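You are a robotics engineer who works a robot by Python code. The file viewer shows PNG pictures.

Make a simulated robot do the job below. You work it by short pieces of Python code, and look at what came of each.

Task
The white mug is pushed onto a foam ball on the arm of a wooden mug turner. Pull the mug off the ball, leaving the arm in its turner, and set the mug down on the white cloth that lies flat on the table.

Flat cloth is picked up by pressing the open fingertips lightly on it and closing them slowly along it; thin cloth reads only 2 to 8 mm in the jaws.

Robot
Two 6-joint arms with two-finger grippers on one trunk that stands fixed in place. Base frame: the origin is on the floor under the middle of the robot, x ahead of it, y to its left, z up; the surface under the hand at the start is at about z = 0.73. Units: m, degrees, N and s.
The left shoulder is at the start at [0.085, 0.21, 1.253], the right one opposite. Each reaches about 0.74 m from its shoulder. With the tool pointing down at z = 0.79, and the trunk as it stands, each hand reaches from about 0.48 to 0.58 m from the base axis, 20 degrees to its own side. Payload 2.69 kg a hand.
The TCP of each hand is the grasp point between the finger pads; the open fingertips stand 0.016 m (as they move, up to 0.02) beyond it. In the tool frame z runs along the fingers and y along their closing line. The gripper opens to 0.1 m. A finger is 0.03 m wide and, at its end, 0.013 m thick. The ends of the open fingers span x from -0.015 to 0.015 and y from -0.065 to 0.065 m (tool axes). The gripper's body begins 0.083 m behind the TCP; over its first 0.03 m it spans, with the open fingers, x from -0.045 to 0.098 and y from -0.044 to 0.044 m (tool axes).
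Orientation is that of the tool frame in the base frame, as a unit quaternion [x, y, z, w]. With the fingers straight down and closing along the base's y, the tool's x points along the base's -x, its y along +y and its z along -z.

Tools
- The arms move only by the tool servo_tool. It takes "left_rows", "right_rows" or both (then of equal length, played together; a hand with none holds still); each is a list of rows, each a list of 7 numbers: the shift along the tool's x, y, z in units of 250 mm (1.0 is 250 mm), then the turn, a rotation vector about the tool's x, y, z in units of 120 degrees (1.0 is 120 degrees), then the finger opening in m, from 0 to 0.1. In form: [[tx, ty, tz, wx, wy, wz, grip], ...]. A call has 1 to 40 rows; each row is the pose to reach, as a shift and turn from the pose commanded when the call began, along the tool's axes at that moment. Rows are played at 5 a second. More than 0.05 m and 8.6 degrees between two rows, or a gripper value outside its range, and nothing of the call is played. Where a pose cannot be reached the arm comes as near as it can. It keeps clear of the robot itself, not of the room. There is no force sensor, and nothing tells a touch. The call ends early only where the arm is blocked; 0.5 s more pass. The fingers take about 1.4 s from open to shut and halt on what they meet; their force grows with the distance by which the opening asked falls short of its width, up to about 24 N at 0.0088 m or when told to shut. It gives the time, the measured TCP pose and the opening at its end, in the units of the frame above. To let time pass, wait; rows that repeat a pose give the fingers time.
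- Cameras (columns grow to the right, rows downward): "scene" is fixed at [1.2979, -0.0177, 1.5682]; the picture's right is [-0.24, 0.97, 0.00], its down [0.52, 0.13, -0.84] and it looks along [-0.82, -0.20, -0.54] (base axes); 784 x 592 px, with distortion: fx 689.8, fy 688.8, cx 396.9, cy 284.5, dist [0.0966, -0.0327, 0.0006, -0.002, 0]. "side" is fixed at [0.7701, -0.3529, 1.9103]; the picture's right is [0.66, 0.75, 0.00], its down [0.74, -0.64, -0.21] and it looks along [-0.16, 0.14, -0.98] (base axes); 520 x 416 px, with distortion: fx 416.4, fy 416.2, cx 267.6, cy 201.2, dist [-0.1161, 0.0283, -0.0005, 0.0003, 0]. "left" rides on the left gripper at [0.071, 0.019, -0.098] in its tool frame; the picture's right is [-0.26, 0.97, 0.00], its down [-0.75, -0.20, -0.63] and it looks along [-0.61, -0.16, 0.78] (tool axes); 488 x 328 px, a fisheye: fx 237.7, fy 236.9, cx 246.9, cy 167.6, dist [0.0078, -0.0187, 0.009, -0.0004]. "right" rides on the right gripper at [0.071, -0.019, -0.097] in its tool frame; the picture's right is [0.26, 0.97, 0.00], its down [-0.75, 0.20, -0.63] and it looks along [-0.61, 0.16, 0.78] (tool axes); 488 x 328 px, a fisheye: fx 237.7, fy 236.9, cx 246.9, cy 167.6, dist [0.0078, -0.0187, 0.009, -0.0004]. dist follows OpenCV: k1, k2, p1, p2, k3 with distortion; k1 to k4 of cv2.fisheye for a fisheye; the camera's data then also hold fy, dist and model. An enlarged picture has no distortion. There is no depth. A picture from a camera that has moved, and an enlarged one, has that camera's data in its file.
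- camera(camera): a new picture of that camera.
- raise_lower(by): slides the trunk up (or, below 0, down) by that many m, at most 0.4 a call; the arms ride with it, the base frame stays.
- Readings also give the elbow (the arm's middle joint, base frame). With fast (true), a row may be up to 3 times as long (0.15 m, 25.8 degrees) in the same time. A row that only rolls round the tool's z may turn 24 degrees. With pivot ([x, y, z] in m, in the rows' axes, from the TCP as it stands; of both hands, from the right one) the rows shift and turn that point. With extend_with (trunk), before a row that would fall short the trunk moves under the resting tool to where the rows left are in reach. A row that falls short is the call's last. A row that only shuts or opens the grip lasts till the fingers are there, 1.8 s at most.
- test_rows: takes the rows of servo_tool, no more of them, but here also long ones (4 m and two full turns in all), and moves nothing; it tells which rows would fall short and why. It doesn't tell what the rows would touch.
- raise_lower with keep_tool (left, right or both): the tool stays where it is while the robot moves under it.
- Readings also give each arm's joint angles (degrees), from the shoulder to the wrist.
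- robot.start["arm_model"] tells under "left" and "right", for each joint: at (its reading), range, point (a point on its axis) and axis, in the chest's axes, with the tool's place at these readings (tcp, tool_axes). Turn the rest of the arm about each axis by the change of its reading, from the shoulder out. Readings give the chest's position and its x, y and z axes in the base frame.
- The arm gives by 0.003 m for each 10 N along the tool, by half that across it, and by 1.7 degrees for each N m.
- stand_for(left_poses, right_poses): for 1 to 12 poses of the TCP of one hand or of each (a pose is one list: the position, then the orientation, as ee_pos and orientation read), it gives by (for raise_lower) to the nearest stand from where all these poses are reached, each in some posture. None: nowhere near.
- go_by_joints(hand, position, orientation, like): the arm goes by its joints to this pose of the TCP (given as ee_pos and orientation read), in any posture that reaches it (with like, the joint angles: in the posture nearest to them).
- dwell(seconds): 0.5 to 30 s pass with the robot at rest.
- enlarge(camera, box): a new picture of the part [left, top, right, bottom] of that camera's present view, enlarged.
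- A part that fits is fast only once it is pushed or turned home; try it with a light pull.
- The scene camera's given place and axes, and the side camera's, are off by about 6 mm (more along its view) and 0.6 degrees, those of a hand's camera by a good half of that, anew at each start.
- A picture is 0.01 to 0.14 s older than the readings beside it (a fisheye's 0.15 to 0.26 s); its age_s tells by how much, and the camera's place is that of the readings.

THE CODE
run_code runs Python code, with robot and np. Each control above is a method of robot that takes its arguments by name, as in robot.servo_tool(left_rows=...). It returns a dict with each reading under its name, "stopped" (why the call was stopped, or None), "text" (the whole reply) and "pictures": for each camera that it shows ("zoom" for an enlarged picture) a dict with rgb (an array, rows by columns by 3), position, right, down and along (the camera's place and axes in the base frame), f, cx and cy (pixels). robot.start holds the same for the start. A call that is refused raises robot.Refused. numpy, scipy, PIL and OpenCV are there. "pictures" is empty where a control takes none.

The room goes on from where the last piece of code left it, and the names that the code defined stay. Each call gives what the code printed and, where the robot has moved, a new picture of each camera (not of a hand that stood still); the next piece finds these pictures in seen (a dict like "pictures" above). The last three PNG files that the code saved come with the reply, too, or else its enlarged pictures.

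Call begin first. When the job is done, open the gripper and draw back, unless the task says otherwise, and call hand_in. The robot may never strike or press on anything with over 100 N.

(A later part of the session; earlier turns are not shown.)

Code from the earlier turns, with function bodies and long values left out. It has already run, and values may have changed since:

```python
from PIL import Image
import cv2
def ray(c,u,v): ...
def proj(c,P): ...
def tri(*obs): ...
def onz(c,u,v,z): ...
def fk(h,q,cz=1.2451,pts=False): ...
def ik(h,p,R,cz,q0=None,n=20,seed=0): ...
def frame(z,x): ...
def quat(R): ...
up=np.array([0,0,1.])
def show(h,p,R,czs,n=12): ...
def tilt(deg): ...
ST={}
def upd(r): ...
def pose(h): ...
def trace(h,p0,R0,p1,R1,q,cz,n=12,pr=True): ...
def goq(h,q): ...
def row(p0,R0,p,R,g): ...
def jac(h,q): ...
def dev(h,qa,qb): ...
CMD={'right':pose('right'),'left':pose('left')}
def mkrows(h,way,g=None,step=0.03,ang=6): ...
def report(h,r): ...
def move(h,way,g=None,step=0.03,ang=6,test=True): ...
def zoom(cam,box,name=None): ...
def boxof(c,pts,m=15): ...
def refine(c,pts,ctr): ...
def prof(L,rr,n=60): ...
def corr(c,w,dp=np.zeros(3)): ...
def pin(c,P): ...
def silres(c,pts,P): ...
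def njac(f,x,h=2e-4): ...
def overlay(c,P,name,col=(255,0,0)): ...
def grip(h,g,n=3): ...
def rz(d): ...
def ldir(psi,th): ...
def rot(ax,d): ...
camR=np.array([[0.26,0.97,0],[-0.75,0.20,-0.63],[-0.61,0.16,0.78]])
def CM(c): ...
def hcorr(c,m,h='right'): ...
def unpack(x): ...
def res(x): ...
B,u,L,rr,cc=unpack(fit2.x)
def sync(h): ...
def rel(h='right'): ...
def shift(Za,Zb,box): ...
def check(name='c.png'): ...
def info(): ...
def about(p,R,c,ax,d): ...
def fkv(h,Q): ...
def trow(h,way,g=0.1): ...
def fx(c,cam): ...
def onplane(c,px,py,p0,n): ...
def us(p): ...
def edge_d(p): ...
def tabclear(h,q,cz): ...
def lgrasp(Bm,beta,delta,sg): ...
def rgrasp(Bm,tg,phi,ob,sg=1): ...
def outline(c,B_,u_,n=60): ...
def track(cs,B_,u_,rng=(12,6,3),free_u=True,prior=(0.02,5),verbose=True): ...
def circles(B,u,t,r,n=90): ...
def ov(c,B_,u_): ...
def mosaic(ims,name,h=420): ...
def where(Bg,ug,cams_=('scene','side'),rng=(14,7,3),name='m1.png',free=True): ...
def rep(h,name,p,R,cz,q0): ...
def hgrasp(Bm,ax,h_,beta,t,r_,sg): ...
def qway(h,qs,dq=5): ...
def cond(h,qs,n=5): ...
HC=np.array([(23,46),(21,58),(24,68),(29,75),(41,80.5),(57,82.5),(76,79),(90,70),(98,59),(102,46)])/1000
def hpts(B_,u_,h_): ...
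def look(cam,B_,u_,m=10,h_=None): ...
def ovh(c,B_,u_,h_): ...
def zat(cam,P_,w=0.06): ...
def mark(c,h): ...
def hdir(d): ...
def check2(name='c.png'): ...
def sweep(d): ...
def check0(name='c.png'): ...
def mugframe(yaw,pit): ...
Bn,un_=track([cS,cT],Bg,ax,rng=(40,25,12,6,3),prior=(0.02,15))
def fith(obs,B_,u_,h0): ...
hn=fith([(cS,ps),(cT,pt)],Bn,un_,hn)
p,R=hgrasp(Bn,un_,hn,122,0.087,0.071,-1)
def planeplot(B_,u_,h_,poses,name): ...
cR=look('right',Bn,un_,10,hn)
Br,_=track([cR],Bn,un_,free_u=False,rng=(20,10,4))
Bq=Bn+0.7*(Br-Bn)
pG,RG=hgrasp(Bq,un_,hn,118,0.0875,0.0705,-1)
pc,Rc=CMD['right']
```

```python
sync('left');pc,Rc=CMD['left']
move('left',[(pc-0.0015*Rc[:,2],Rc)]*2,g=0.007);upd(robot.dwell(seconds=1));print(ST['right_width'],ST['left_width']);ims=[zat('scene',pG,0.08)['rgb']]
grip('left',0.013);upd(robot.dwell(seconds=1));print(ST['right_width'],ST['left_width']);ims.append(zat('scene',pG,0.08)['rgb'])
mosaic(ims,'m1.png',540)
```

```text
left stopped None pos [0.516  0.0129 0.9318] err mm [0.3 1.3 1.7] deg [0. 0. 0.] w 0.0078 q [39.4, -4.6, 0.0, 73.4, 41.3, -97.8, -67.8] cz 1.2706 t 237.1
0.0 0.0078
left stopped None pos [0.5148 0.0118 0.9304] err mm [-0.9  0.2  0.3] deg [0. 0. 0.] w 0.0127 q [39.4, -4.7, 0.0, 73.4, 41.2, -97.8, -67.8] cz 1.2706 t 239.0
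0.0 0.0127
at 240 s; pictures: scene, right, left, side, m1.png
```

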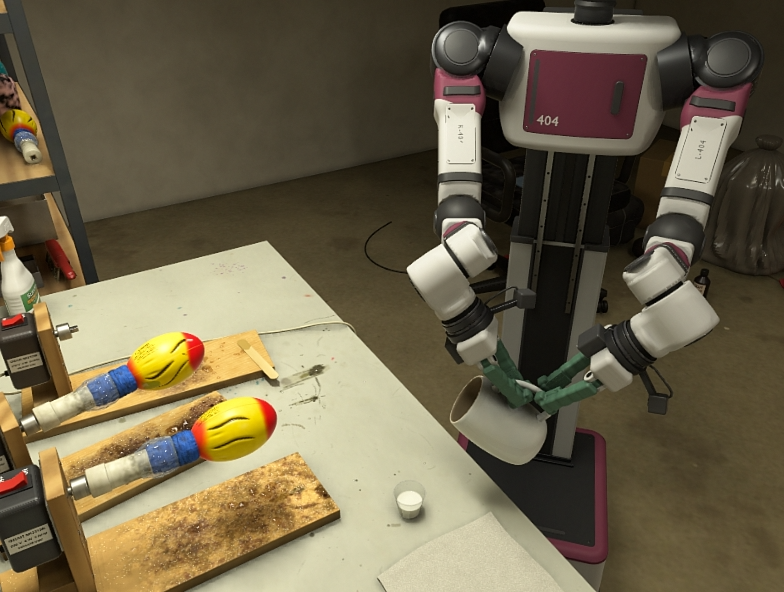

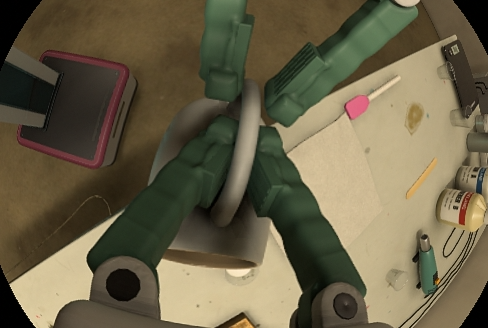

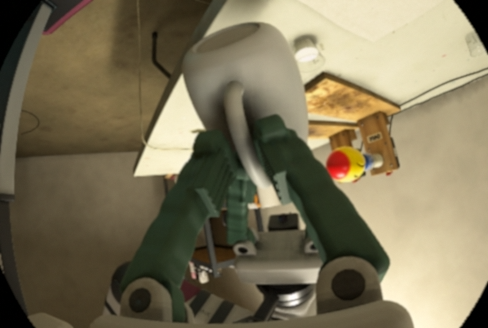

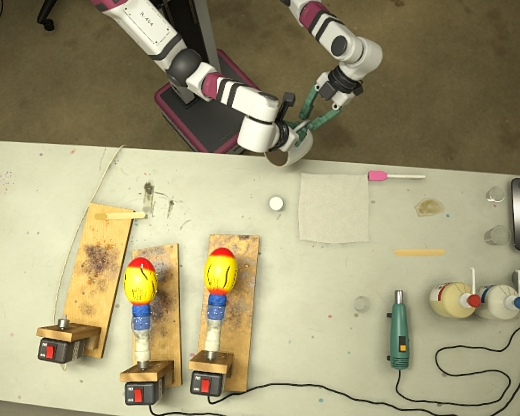

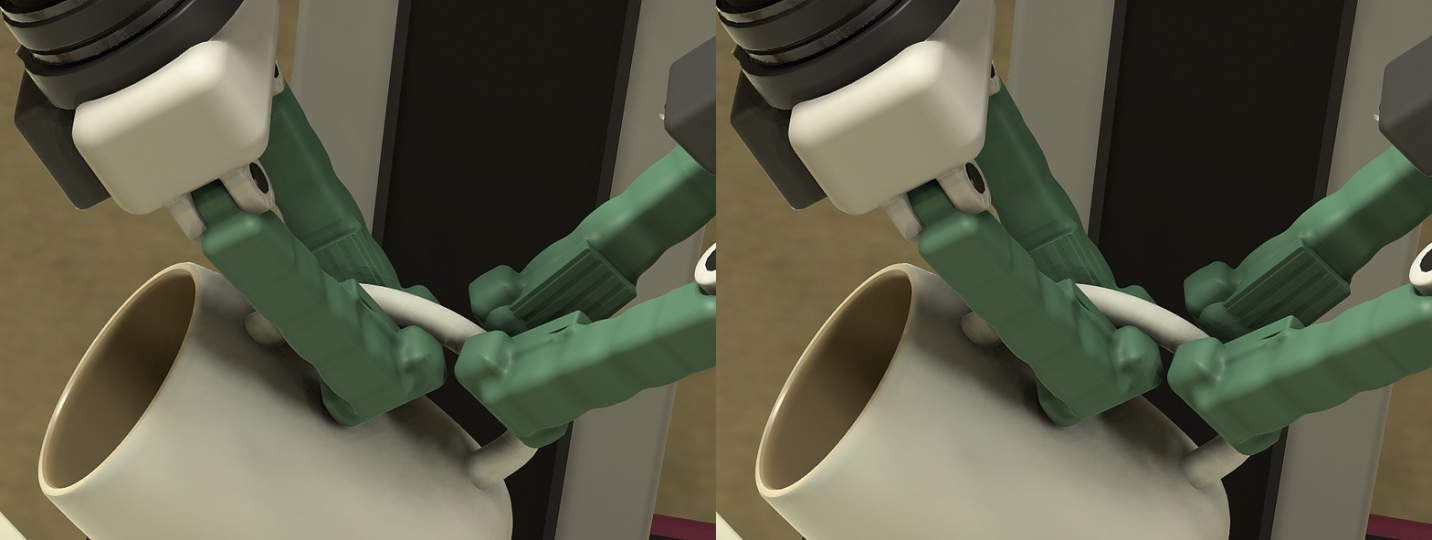

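```python
grip('left',0.04);sync('left');pc,Rc=CMD['left']
move('left',[(pc-0.04*Rc[:,2],Rc),(pc-0.06*Rc[:,2]+np.array([0,0.12,0.0]),Rc)],step=0.012);upd(robot.dwell(seconds=1))
def hang(ug,tg=0.078,rg_=0.06,name='m1.png',cams_=('scene','side')):
    p,R=pose('right');ug=ug/np.linalg.norm(ug);h0=-R[:,2]*0.7+up*0.7;h0=h0-ug*(h0@ug);h0/=np.linalg.norm(h0);Bg=p-tg*ug-rg_*h0
    cs=[look(k,Bg,ug,14,h0) for k in cams_];b,v=track(cs,Bg,ug,rng=(40,25,12,6,3),prior=(0.02,15))
    h_=p-b;h_-=v*(h_@v);h_/=np.linalg.norm(h_);mosaic([ovh(c,b,v,h_) for c in cs],name,480)
    M=np.stack([v,h_,np.cross(v,h_)]);z=M@R[:,2];print('TCP t,r',np.round(M@(p-b)*1e3,1),'beta %.0f'%np.degrees(np.arctan2(-z[1],z[0])),'zn %.2f'%z[2],'tilt from upright %.1f'%np.degrees(np.arccos(v[2])),'w',ST['right_width']);return b,v,h_
Bn,un_,hn=hang(ldir(-80,-35))
```

```text
left stopped None pos [0.514  0.0127 0.931 ] err mm [-1.7  1.1  0.9] deg [ 0.1  0.1 -0. ] w 0.0396 q [39.3, -4.6, 0.0, 73.7, 41.3, -98.0, -67.7] cz 1.2706 t 241.4
left stopped None pos [0.517  0.1734 0.9755] err mm [ 1.6  0.7 -0.2] deg [ 0.  -0.  -0.1] w 0.0396 q [37.2, 21.3, 0.0, 81.5, 66.9, -106.0, -66.6] cz 1.2698 t 245.0
track [ 0.5148 -0.0014  0.8293] [ 0.0435 -0.8391  0.5422] median px 0.55 n 91
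TCP t,r [83.7 61.1  0. ] beta 160 zn -0.07 tilt from upright 57.2 w 0.0
at 246 s; pictures: scene, left, side, m1.png
```

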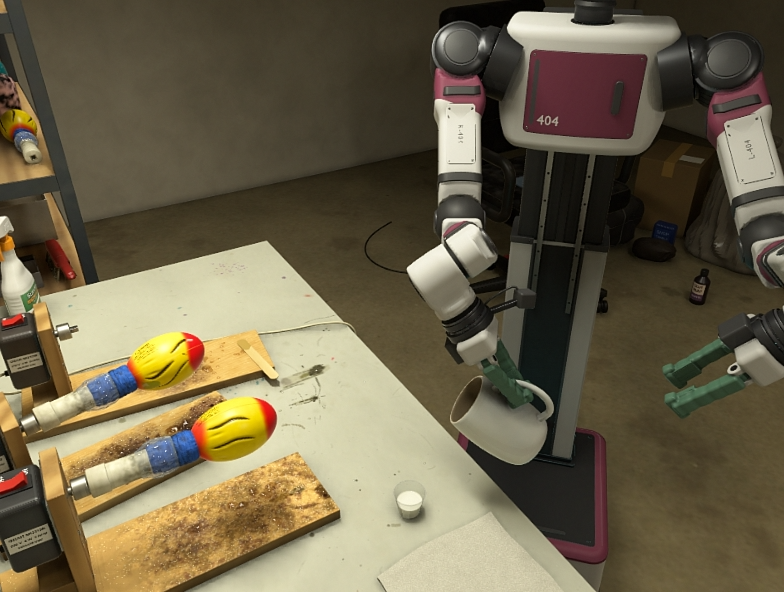

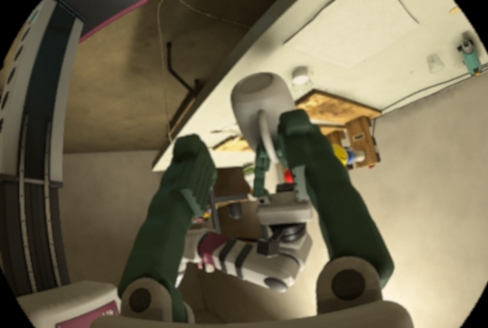

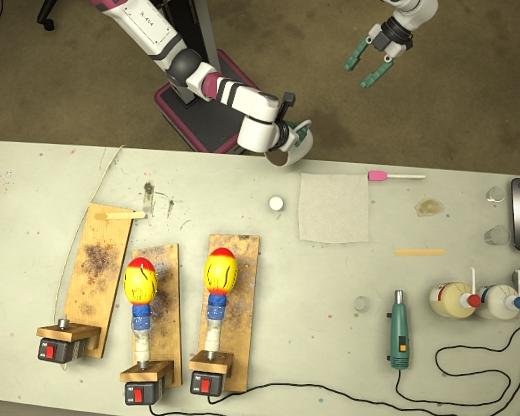

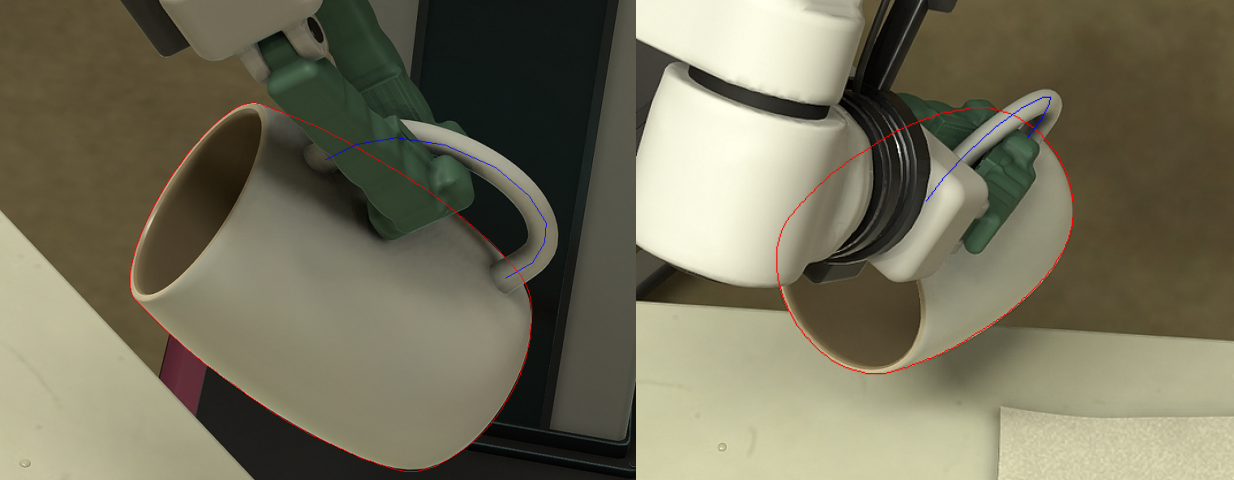

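```python
sync('right');pr,Rr=CMD['right'];q=ST['right_joint angles'];cz=1.33
pV=np.array([0.52,-0.17,0.95]);RV1=frame(-up,[Rr[0,0],Rr[1,0],0]);psi=22;RV2=frame(-up,ldir(psi+180,0))
q=rep('right','raised',pr,Rr,cz,q);q=trace('right',pr,Rr,pV,RV1,q,cz,4);q=trace('right',pV,RV1,pV,RV2,q,cz,3)
p60=np.array([0.60,-0.11,0.95]);R60=frame(ldir(psi,58),-up);q=trace('right',pV,RV2,p60,R60,q,cz,3)
for c_ in (1.25,1.15): q=rep('right','cz',p60,R60,c_,q)
pO=np.array([0.72,-0.055,0.92])-0.066*ldir(psi,0);RO=frame(ldir(psi,22),-up);q=trace('right',p60,R60,pO,RO,q,1.15,3);q=trace('right',pO,RO,pO-0.11*up,RO,q,1.15,2)
```

```text
raised           0.000 [ 37.  -4.  64.  35. -87.  99.] tc 0.36 elbow [ 0.26 -0.17  1.11] wrist xyz [ 0.51  -0.162  1.09 ]  u -0.178 s 0.056
0.25 0.0 [ 37.  -4.   0.  67.  27. -93. 100.]
0.5 0.0 [ 38.  -4.   0.  68.  19. -98.  99.]
0.75 0.0 [  40.   -4.    0.   67.   10. -102.   98.]
1.0 0.0 [  41.   -3.    0.   65.    1. -104.   95.]
0.33 0.0 [  41.   -3.    0.   65.    1. -104.   61.]
0.67 0.0 [  40.   -3.    0.   65.    1. -104.   26.]
1.0 0.0 [  40.   -3.    0.   65.    1. -104.   -8.]
0.33 0.0 [ 39.  -5.   0.  68.   1. -94.  -8.]
0.67 0.0 [ 37.  -6.   0.  69.   1. -83.  -8.]
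1.0 0.0 [ 36.  -8.   0.  67.   1. -69.  -9.]
  cz               0.000 [ 39.  -7.  80.   2. -86.  -7.] tc 0.33 elbow [ 0.27 -0.15  1.04] wrist xyz [ 0.499 -0.151  1.124]  u -0.194 s 0.056
  cz               0.000 [  49.   -4.   89.    5. -103.   -2.] tc 0.26 elbow [ 0.3  -0.15  0.98] wrist xyz [ 0.499 -0.151  1.124]  u -0.194 s 0.056
0.33 0.0 [ 43.  -7.   0.  91.   4. -88.  -5.]
0.67 0.0 [ 38.  -8.   0.  89.   4. -70.  -8.]
1.0 0.0 [ 34.  -9.   0.  84.   7. -49. -12.]
0.5 0.0 [ 32.  -9.   0.  75.   9. -39. -15.]
1.0 0.0 [ 32.  -8.   0.  63.  14. -27. -21.]
at 246 s; pictures: none, as the robot has not moved
```

```python
r=upd(robot.raise_lower(by=0.06,keep_tool='right'));print(r['stopped'],r['right_ee_pos'],r['chest position']);sync('right');sync('left')
r=move('right',[(pV,RV1)],step=0.008,ang=2.5)
if r: r=move('right',[(pV,RV2)],ang=3);upd(robot.dwell(seconds=1.5));Bn,un_,hn=hang(ldir(psi,-33))
```

```text
None [0.518, -0.0384, 0.9261] [0.0006, -0.0002, 1.3283]
right stopped None pos [ 0.5185 -0.1708  0.9519] err mm [-1.5 -0.8  1.9] deg [-0.3 -0.3 -0.2] w 0.0 q [40.1, -3.8, 0.0, 66.9, 0.5, -104.7, 95.4] cz 1.3283 t 251.5
right stopped None pos [ 0.519  -0.1693  0.9516] err mm [-1.   0.7  1.6] deg [-0.2  0.2 -0.2] w 0.0 q [40.4, -3.7, 0.0, 66.4, 0.8, -104.8, -8.2] cz 1.3283 t 258.7
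track [ 0.4892 -0.1763  0.8507] [0.7827 0.2615 0.5648] median px 0.73 n 92
TCP t,r [82.4 66.   0. ] beta 125 zn 0.03 tilt from upright 55.6 w 0.0
at 260 s; pictures: scene, right, left, side, m1.png
```

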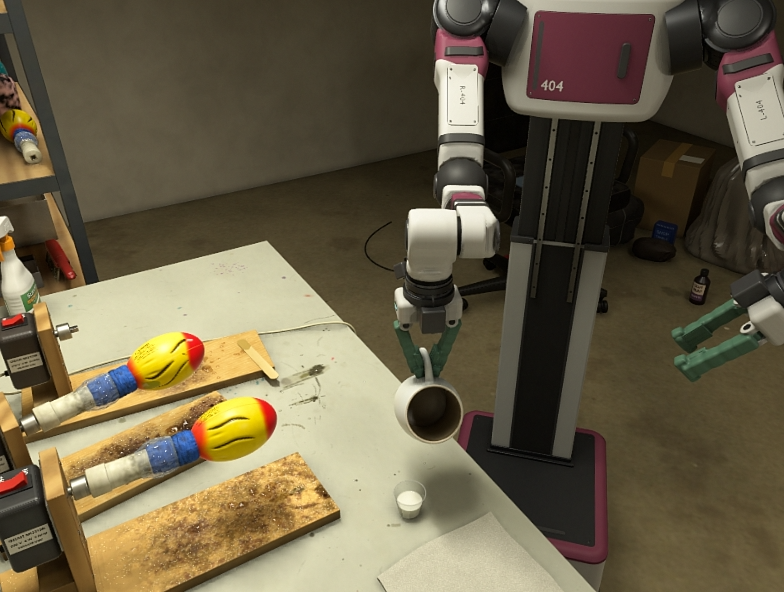

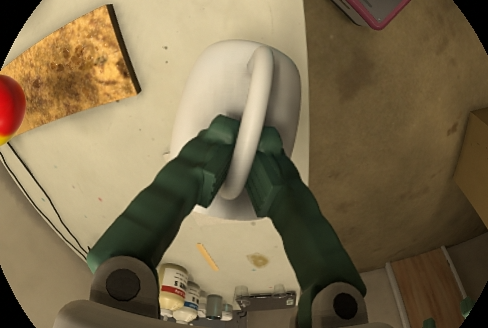

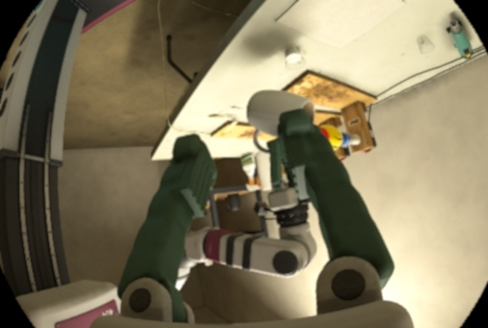

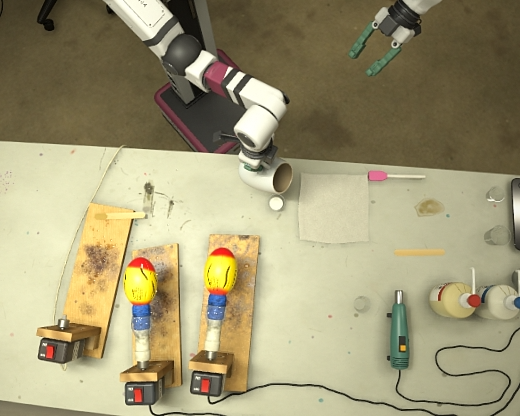

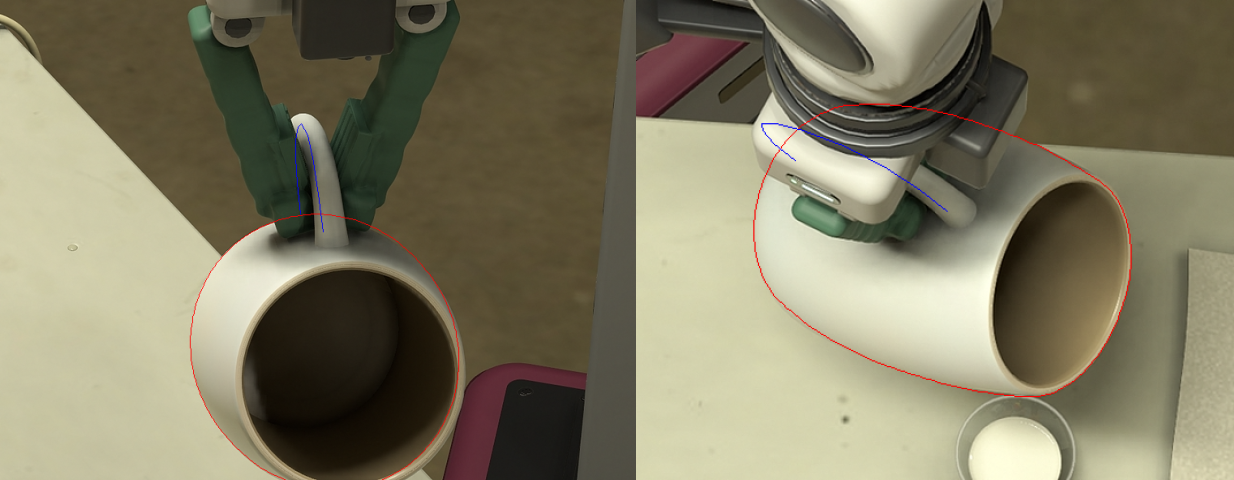

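```python
sync('right');r=move('right',[(p60,R60)],step=0.008,ang=2.5)
r=upd(robot.raise_lower(by=-0.18,keep_tool='right'));print(r['stopped'],r['right_ee_pos'],r['left_ee_pos'],r['chest position']);sync('right');sync('left')
upd(robot.dwell(seconds=1));Bn,un_,hn=hang(ldir(psi,-36),0.082,0.066,'m2.png')
pO=np.array([0.72,-0.055,0.92])-0.066*ldir(psi,0)
r=move('right',[(pO,RO)],step=0.008,ang=2);upd(robot.dwell(seconds=1.5))
mosaic([zoom('scene',[330,380,560,592])['rgb'],zoom('side',[250,130,390,260])['rgb']],'m1.png',520)
```

```text
right stopped None pos [ 0.5999 -0.1095  0.9497] err mm [-0.1  0.5 -0.3] deg [ 0.2 -0.1  0.1] w 0.0 q [35.3, -7.9, 0.0, 68.1, 1.3, -69.7, -9.0] cz 1.3283 t 263.2
None [0.6003, -0.1101, 0.9498] [0.5168, 0.1731, 0.8571] [0.0018, 0.0003, 1.1518]
track [ 0.577  -0.1151  0.851 ] [0.7296 0.2736 0.6267] median px 0.74 n 104
TCP t,r [79.5 62.2 -0. ] beta 97 zn 0.03 tilt from upright 51.2 w 0.0
right stopped None pos [ 0.6594 -0.0792  0.9199] err mm [ 0.6  0.5 -0.1] deg [-0.   0.1  0.1] w 0.0 q [34.1, -9.4, 0.0, 84.0, 6.6, -49.6, -11.9] cz 1.1519 t 271.4
at 273 s; pictures: scene, right, left, side, m2.png, m1.png
```

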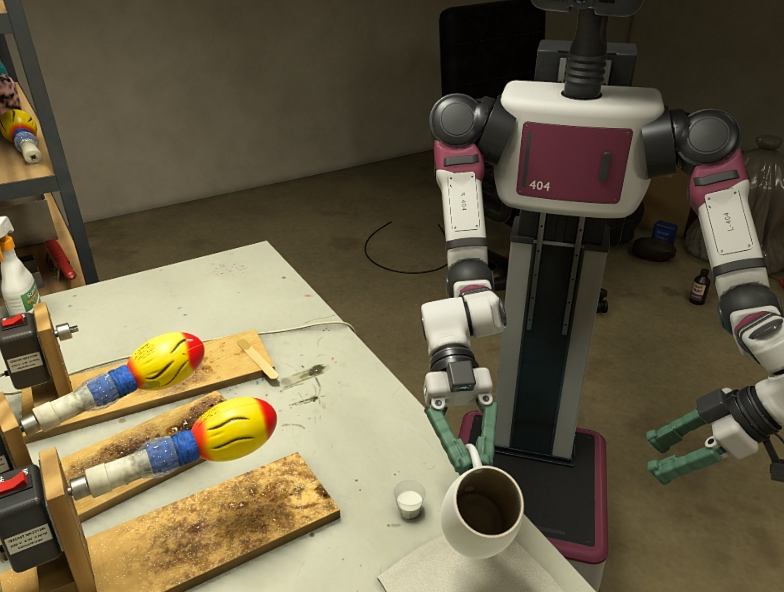

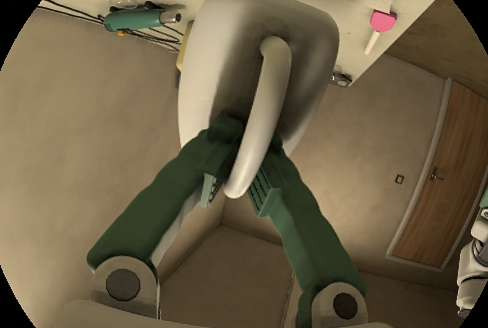

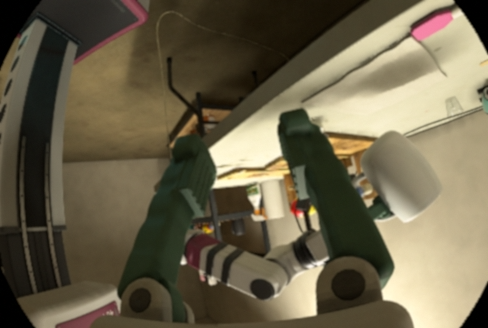

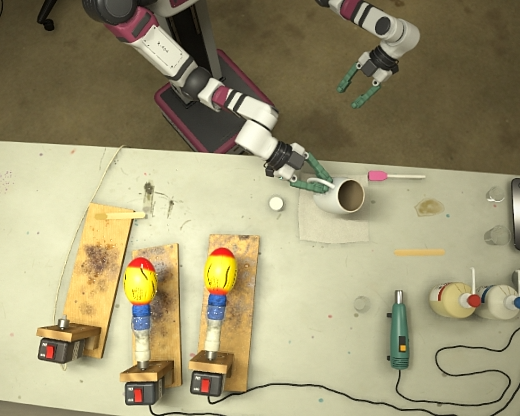

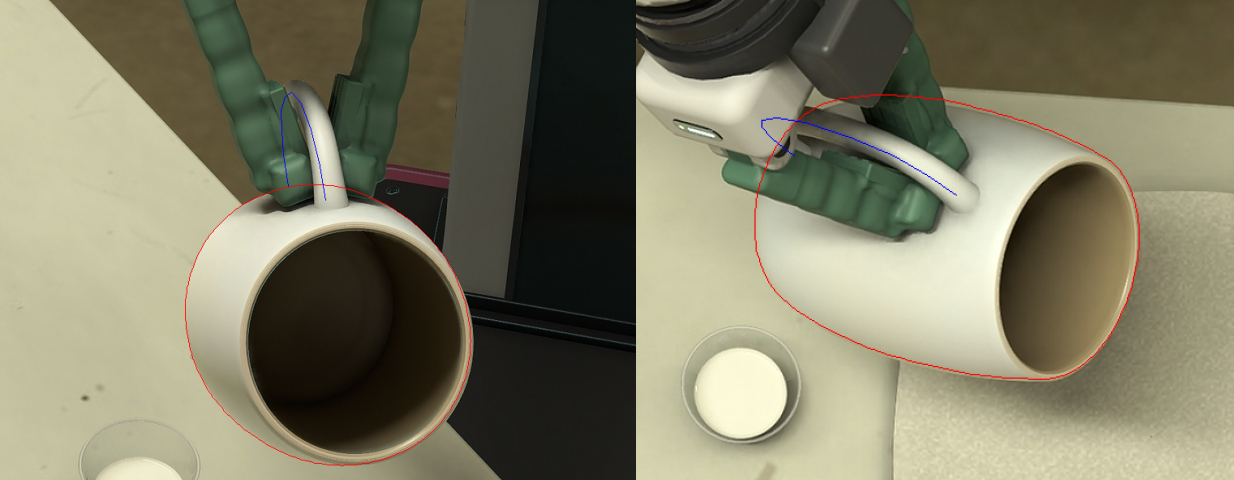

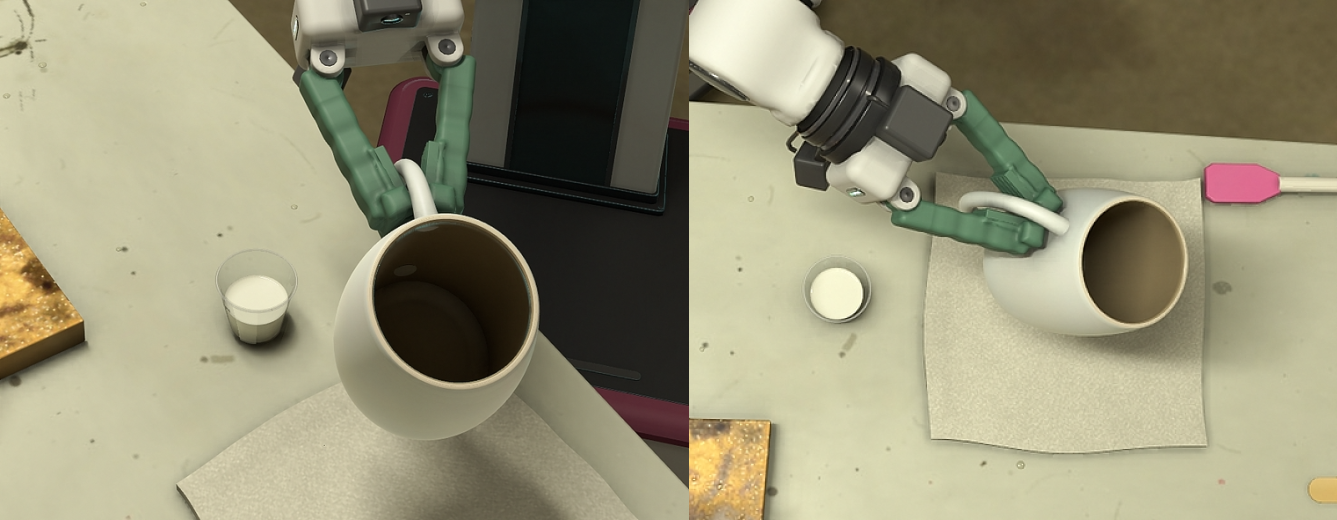

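```python
Bn,un_,hn=hang(ldir(psi,-62),0.08,0.062,'m1.png',('scene','side','left'))
print(Bn,un_)
cS=fx(zoom('scene',[360,490,560,592]),'scene');cT=fx(zoom('side',[280,160,390,255]),'side');cLf=zoom('left',[250,0,488,230])
Image.fromarray(cS['rgb']).save('m2.png');Image.fromarray(cT['rgb']).save('m3.png')
```

```text
track [ 0.6766 -0.0673  0.8208] [0.4241 0.1634 0.8908] median px 0.36 n 114
TCP t,r [79.3 63.7  0. ] beta 85 zn 0.06 tilt from upright 27.0 w 0.0
[ 0.6766 -0.0673  0.8208] [0.4241 0.1634 0.8908]
at 273 s; pictures: m1.png, m2.png, m3.png
```

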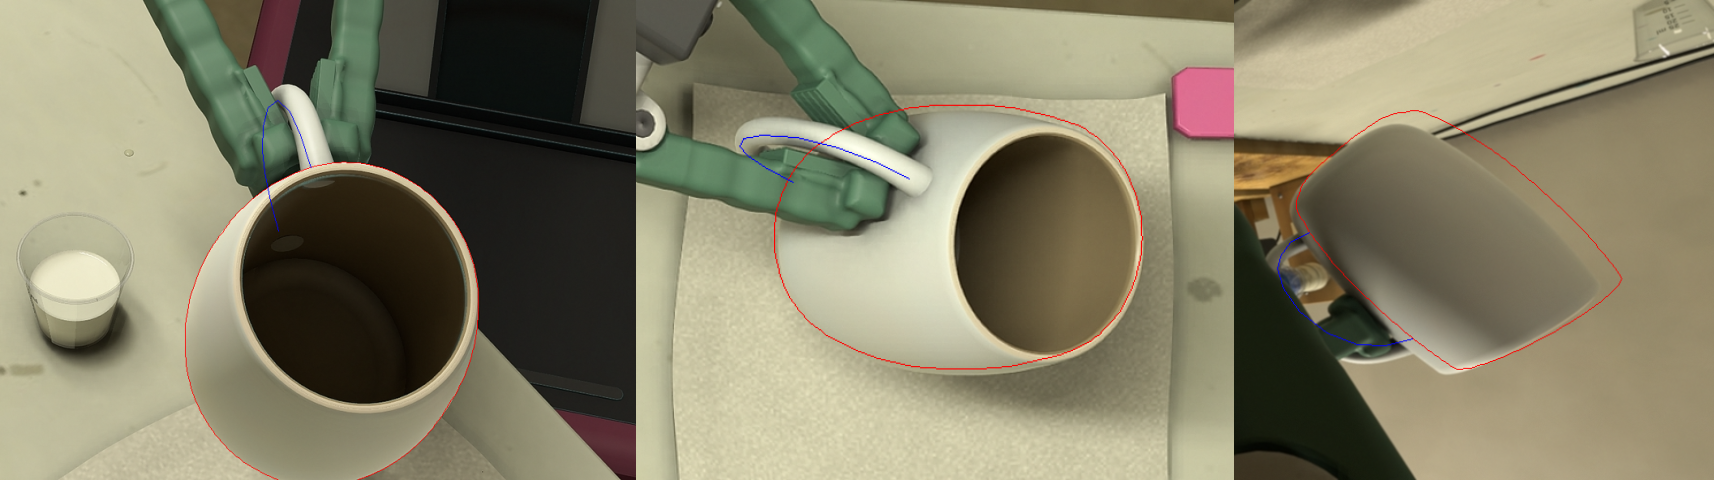

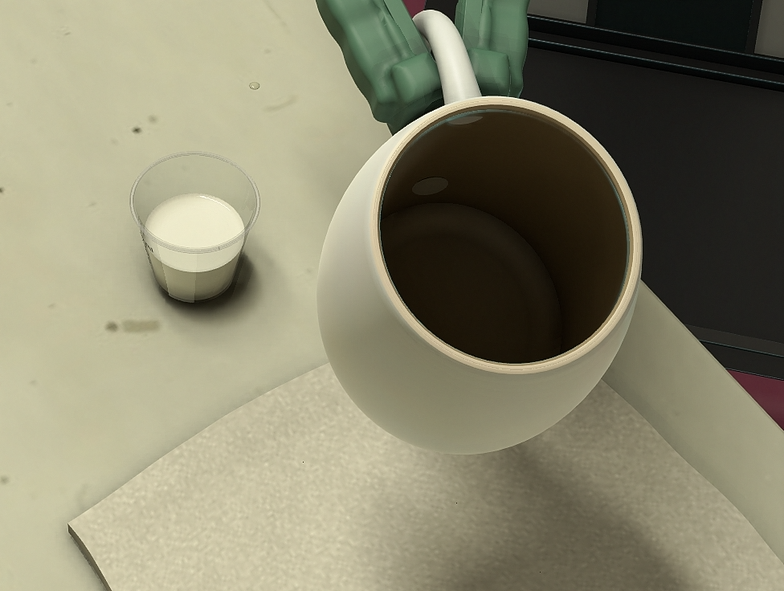

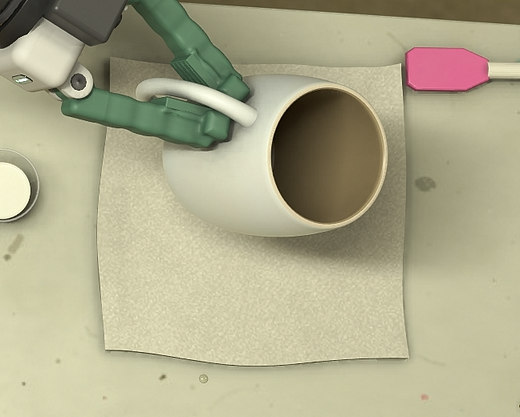

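```python
fw=ldir(psi,0);Ctr=np.array([0.697,-0.052,0.733]);E=Ctr+0.031*fw
def tcp_at(tau,dz=0):
    t=np.radians(tau);ax=up*np.cos(t)+fw*np.sin(t);h_=-fw*np.cos(t)+up*np.sin(t);return E+0.0795*ax+0.095*h_+dz*up
def Rp(pit): return frame(ldir(psi,pit),-up)
sync('right');print(CMD['right'][0],tcp_at(20),tcp_at(0))
print(trow('right',[(tcp_at(20,0.04),Rp(15)),(tcp_at(20),Rp(15)),(tcp_at(10),Rp(20)),(tcp_at(0),Rp(26)),(tcp_at(0)-0.05*Rp(26)[:,2],Rp(26))],0.0)[:200])
r=move('right',[(tcp_at(20,0.04),Rp(15)),(tcp_at(20,0.008),Rp(15))],step=0.005,ang=1.5);upd(robot.dwell(seconds=1))
if r: Bn,un_,hn=hang(ldir(psi,-70),0.08,0.063,'m1.png',('scene','side'));print(Bn);zoom('left',[230,0,488,230],'m2.png')
```

```text
[ 0.6593 -0.0794  0.9203] [ 0.6682 -0.0636  0.8402] [ 0.6377 -0.076   0.8125]
right hand would fall short: row 4, 5 (row 4: the arm would meet the robot's body; short by 0.004 m and 1.0 degrees; another posture of the arm reaches the last pose; with extend_with the robot looks 
right stopped None pos [ 0.6677 -0.0629  0.8477] err mm [-0.5  0.7 -0.5] deg [-0.3 -0.1  0.2] w 0.0 q [32.0, -10.2, 0.0, 66.0, 15.1, -23.0, -22.4] cz 1.1519 t 276.9
track [ 0.6955 -0.0468  0.7497] [0.3574 0.1158 0.9268] median px 0.43 n 86
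TCP t,r [79.  66.2  0. ] beta 83 zn 0.03 tilt from upright 22.1 w 0.0
[ 0.6955 -0.0468  0.7497]
at 278 s; pictures: scene, right, side, m1.png, m2.png
```

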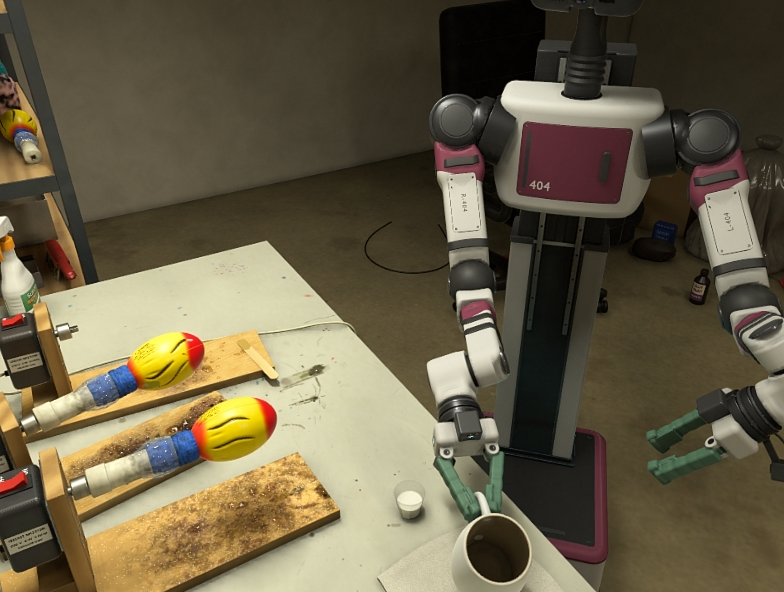

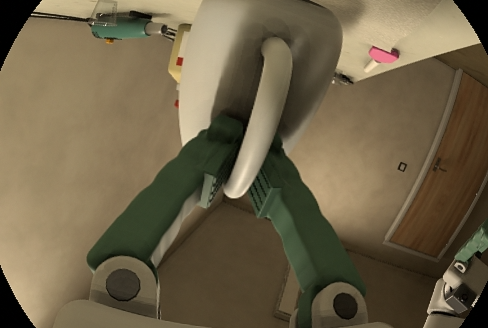

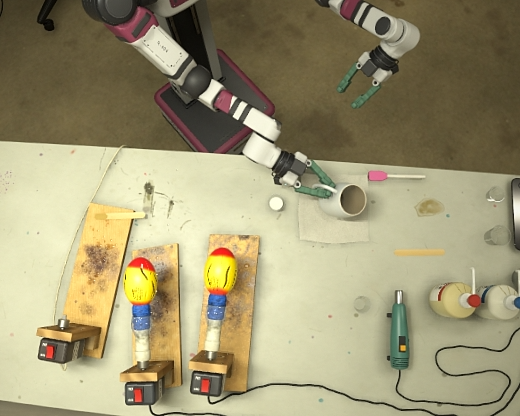

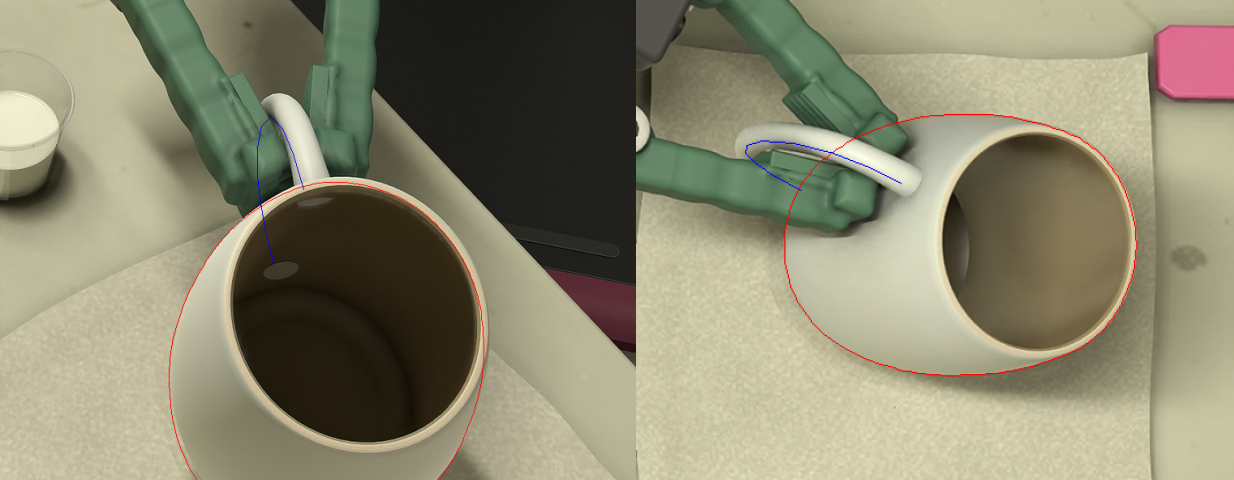

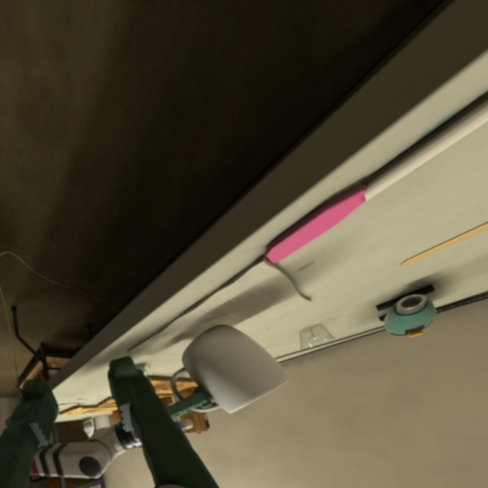

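```python
sync('right');cup=np.array([0.602,-0.170])
def plan(cx,cy,ps):
    global fw,E,psi
    psi=ps;fw=ldir(psi,0);E=np.array([cx,cy,0.733])+0.031*fw
    W=[(tcp_at(20,0.008),Rp(15)),(tcp_at(20),Rp(15)),(tcp_at(10),Rp(20)),(tcp_at(0,-0.003),Rp(26)),(tcp_at(0)-0.04*Rp(26)[:,2]+0.01*up,Rp(26))]
    m=9;zl=9
    for p_,R_ in W:
        C=np.array([[x,y,z] for x in(.06,.098) for y in(-.044,0) for z in(-.083,-.125)])@R_.T+p_;m=min(m,np.linalg.norm(C[:,:2]-cup,axis=1).min()-0.025);zl=min(zl,C[:,2].min()-0.73)
    return W,m,zl
for cx,cy,ps in ((0.697,-0.052,25),(0.697,-0.06,22),(0.697,-0.06,25),(0.69,-0.056,27),(0.705,-0.06,22)):
    W,m,zl=plan(cx,cy,ps);print(cx,cy,ps,'cup gap %.3f cam height %.3f'%(m,zl),trow('right',W,0.0)[:110])
```

```text
0.697 -0.052 25 cup gap -0.002 cam height 0.028 right hand would fall short: row 5 (row 5: the arm would meet the robot's body; short by 0.011 m and 0.0 degre
0.697 -0.06 22 cup gap -0.002 cam height 0.028 right hand would fall short: row 5 (row 5: the arm would meet the robot's body; short by 0.033 m and 0.0 degre
0.697 -0.06 25 cup gap -0.009 cam height 0.028 every row is in reach
0.69 -0.056 27 cup gap -0.007 cam height 0.028 every row is in reach
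0.705 -0.06 22 cup gap -0.006 cam height 0.028 right hand would fall short: row 5 (row 5: the arm would meet the robot's body; short by 0.019 m and 0.0 degre
at 278 s; pictures: scene, side
```

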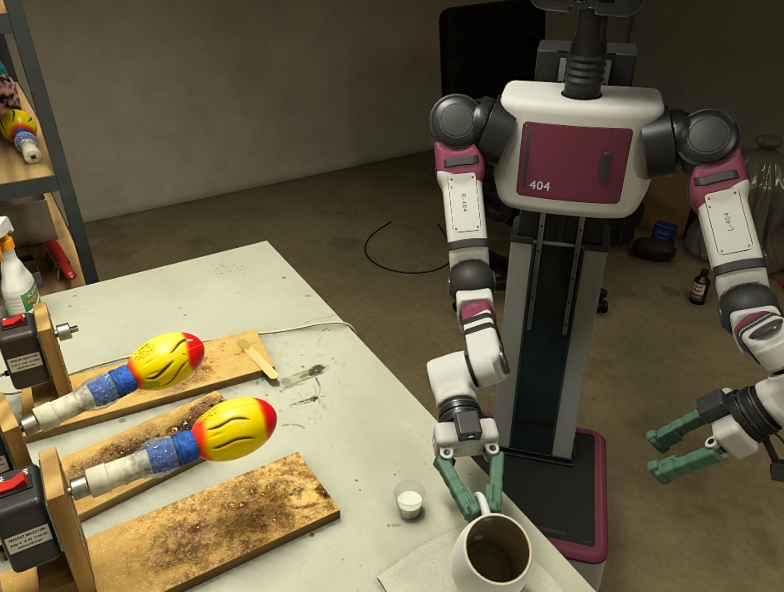

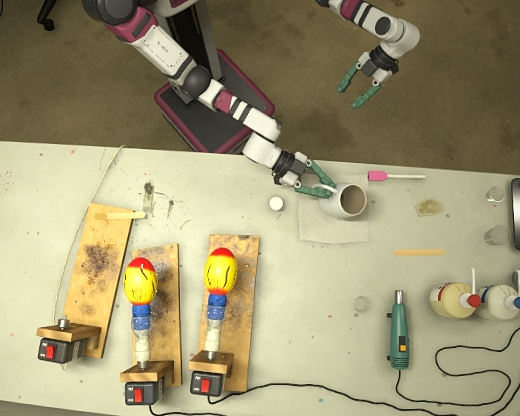

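```python
camC=np.array([0.0795,-0.021,-0.108])+0.016*np.array([[i,j,k] for i in(-1,1) for j in(-1,0,1) for k in(-1,1)])@camR
def plan(cx,cy,ps):
    global fw,E,psi
    psi=ps;fw=ldir(psi,0);E=np.array([cx,cy,0.733])+0.031*fw
    W=[(tcp_at(26,0.008),Rp(20)),(tcp_at(26),Rp(20)),(tcp_at(17),Rp(27)),(tcp_at(8),Rp(34)),(tcp_at(0,-0.002),Rp(40)),(tcp_at(0)-0.04*Rp(40)[:,2]+0.01*up,Rp(40))]
    m=[]
    for p_,R_ in W:
        C=camC@R_.T+p_;m.append(np.hypot(np.maximum(0,np.linalg.norm(C[:,:2]-cup,axis=1)-0.025),np.maximum(0,C[:,2]-0.776)).min())
    return W,np.round(m,3)
for cx,cy,ps in ((0.70,-0.052,25),(0.70,-0.052,28),(0.71,-0.05,27),(0.71,-0.055,25)):
    W,m=plan(cx,cy,ps);print(cx,cy,ps,'cup gap',m,trow('right',W,0.0)[:110])
```

```text
0.7 -0.052 25 cup gap [0.025 0.017 0.031 0.036 0.039 0.085] every row is in reach
0.7 -0.052 28 cup gap [0.025 0.017 0.029 0.033 0.035 0.082] every row is in reach
0.71 -0.05 27 cup gap [0.025 0.017 0.025 0.032 0.032 0.078] every row is in reach
0.71 -0.055 25 cup gap [0.025 0.017 0.027 0.033 0.033 0.08 ] every row is in reach
at 278 s; pictures: scene, side
```

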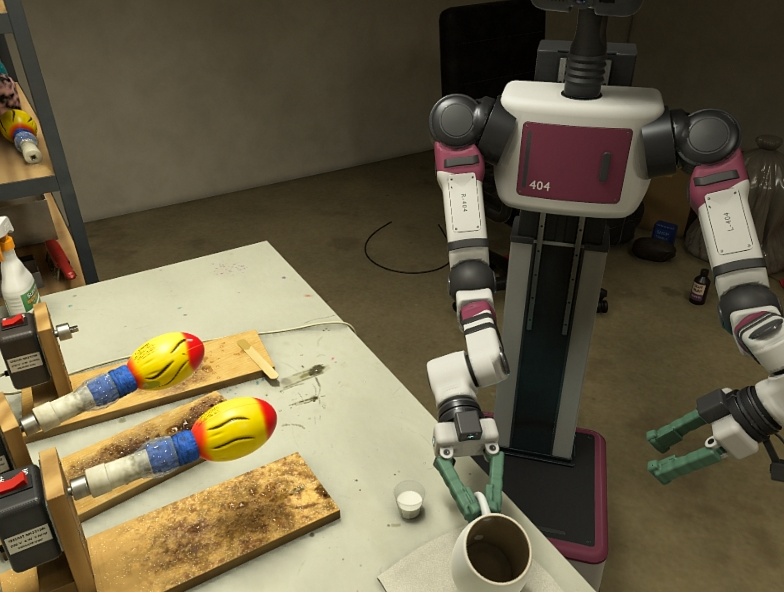

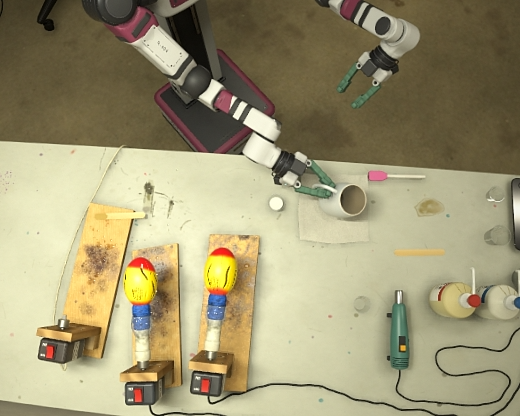

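```python
W,m=plan(0.70,-0.052,25)
move('right',[(tcp_at(26,0.012),Rp(20))],step=0.003,ang=1);upd(robot.dwell(seconds=0.5))
def lz(): return zoom('left',[262,85,385,215])['rgb']
ims=[lz()]
move('right',[(tcp_at(26,-0.001),Rp(20))],step=0.0015);upd(robot.dwell(seconds=0.5));ims.append(lz())
Bn,un_,hn=hang(ldir(psi,-65),0.08,0.064,'m2.png',('scene','side'));print(Bn)
move('right',[(tcp_at(t,-0.001),Rp(20+(26-t)*20/26)) for t in np.linspace(25,17,7)]);upd(robot.dwell(seconds=0.5));ims.append(lz())
Bn,un_,hn=hang(ldir(psi,-73),0.08,0.064,'m2.png',('scene','side'));print(Bn);mosaic(ims,'m1.png',450)
```

```text
right stopped None pos [ 0.683  -0.0623  0.857 ] err mm [ 0.7 -2.  -1.1] deg [ 0.1 -0.3  0.1] w 0.0 q [37.1, -7.9, 0.0, 63.8, 16.5, -30.6, -20.9] cz 1.1519 t 279.5
right stopped None pos [ 0.682  -0.061   0.8461] err mm [-0.3 -0.7  1. ] deg [ 0.  -0.4 -0.1] w 0.0 q [37.3, -7.8, 0.0, 61.1, 18.1, -28.1, -22.5] cz 1.1519 t 282.1
track [ 0.7011 -0.0459  0.7467] [0.4241 0.1552 0.8922] median px 0.54 n 89
TCP t,r [78.3 65.8  0. ] beta 83 zn 0.04 tilt from upright 26.8 w 0.0
[ 0.7011 -0.0459  0.7467]
right stopped None pos [ 0.6652 -0.0684  0.8382] err mm [-1.6 -0.9  2.4] deg [ 0.4 -0.5 -0. ] w 0.0 q [35.4, -8.2, 0.0, 66.2, 12.6, -37.8, -18.1] cz 1.1507 t 284.5
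track [ 0.6962 -0.0472  0.7414] [0.3039 0.1041 0.947 ] median px 0.50 n 89
TCP t,r [79.7 65.9  0. ] beta 98 zn 0.06 tilt from upright 18.7 w 0.0
[ 0.6962 -0.0472  0.7414]
at 285 s; pictures: scene, right, side, m2.png, m1.png
```

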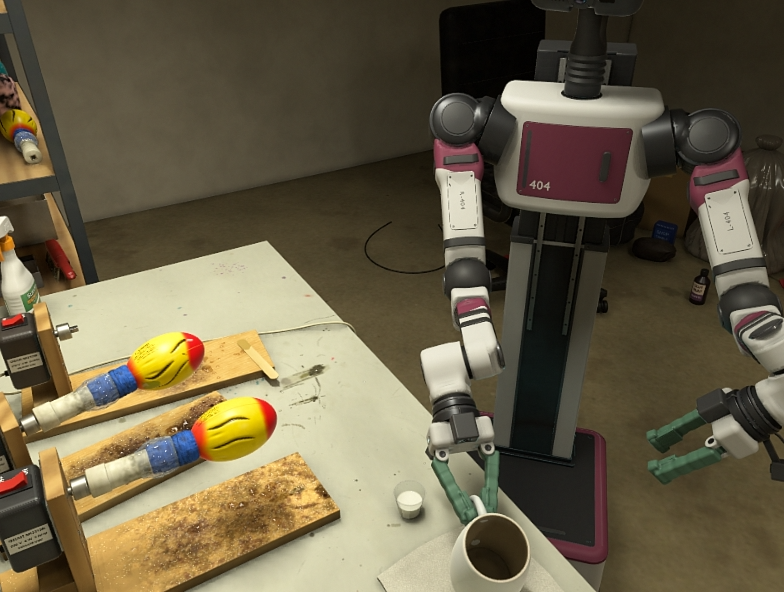

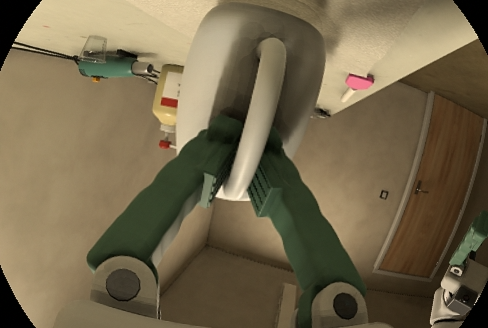

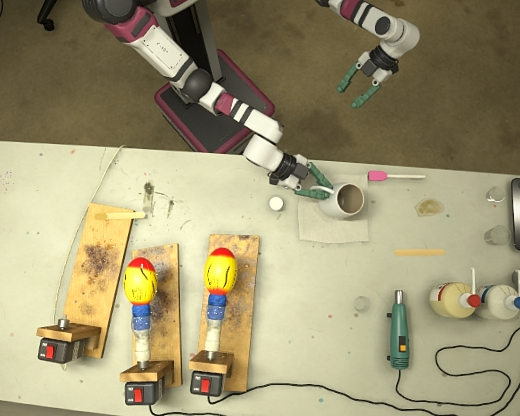

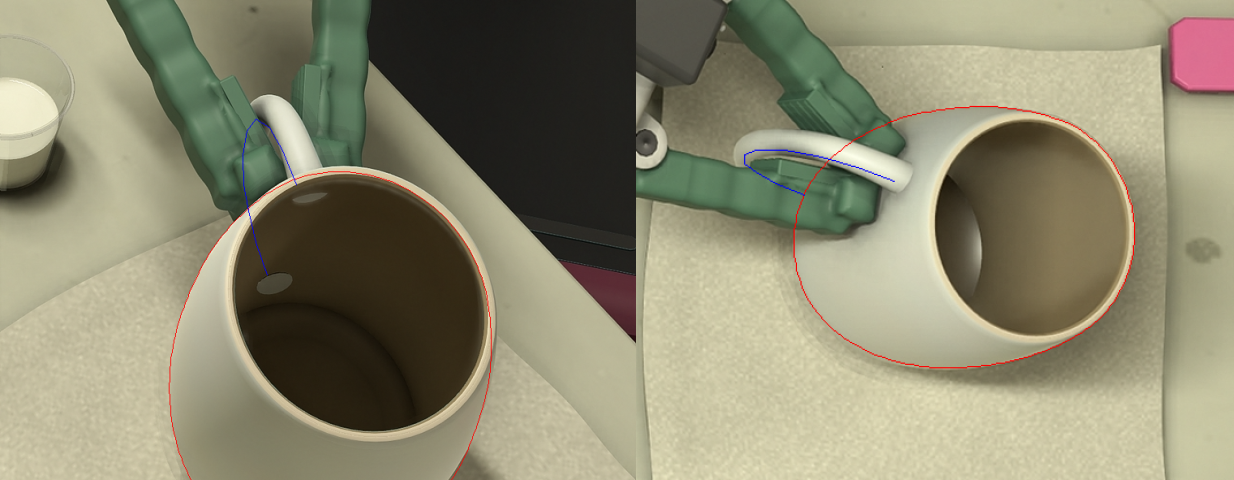

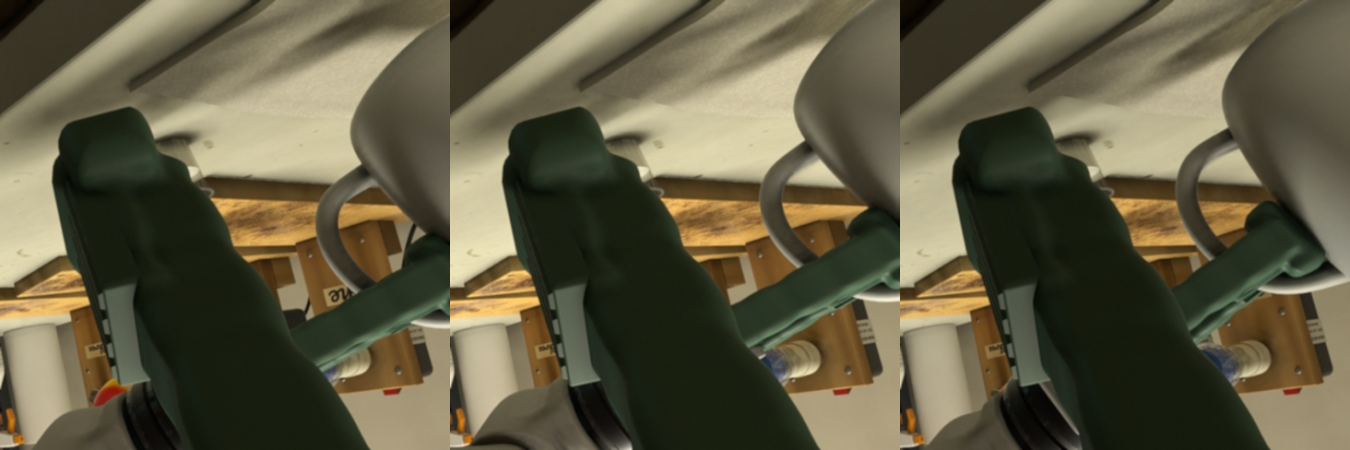

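```python
move('right',[(tcp_at(t,-0.001-0.002*(17-t)/17),Rp(20+(26-t)*20/26)) for t in np.linspace(16,0,17)]);upd(robot.dwell(seconds=1))
Bn,un_,hn=hang(ldir(psi,-88),0.08,0.066,'m2.png',('scene','side'));print(Bn)
mosaic([zoom('left',[290,60,450,220])['rgb'],zoom('right',[120,0,380,200])['rgb']],'m1.png',480)
```

```text
right stopped None pos [ 0.643  -0.0803  0.8101] err mm [ 1.  -1.3  0.6] deg [ 0.3 -0.1 -0. ] w 0.0 q [35.7, -8.3, 0.0, 67.5, 7.1, -52.3, -13.9] cz 1.1519 t 289.3
track [ 0.7042 -0.0437  0.7324] [-0.0189 -0.0446  0.9988] median px 0.93 n 85
TCP t,r [80.4 68.4 -0. ] beta 132 zn 0.07 tilt from upright 2.8 w 0.0
[ 0.7042 -0.0437  0.7324]
at 290 s; pictures: scene, right, side, m2.png, m1.png
```

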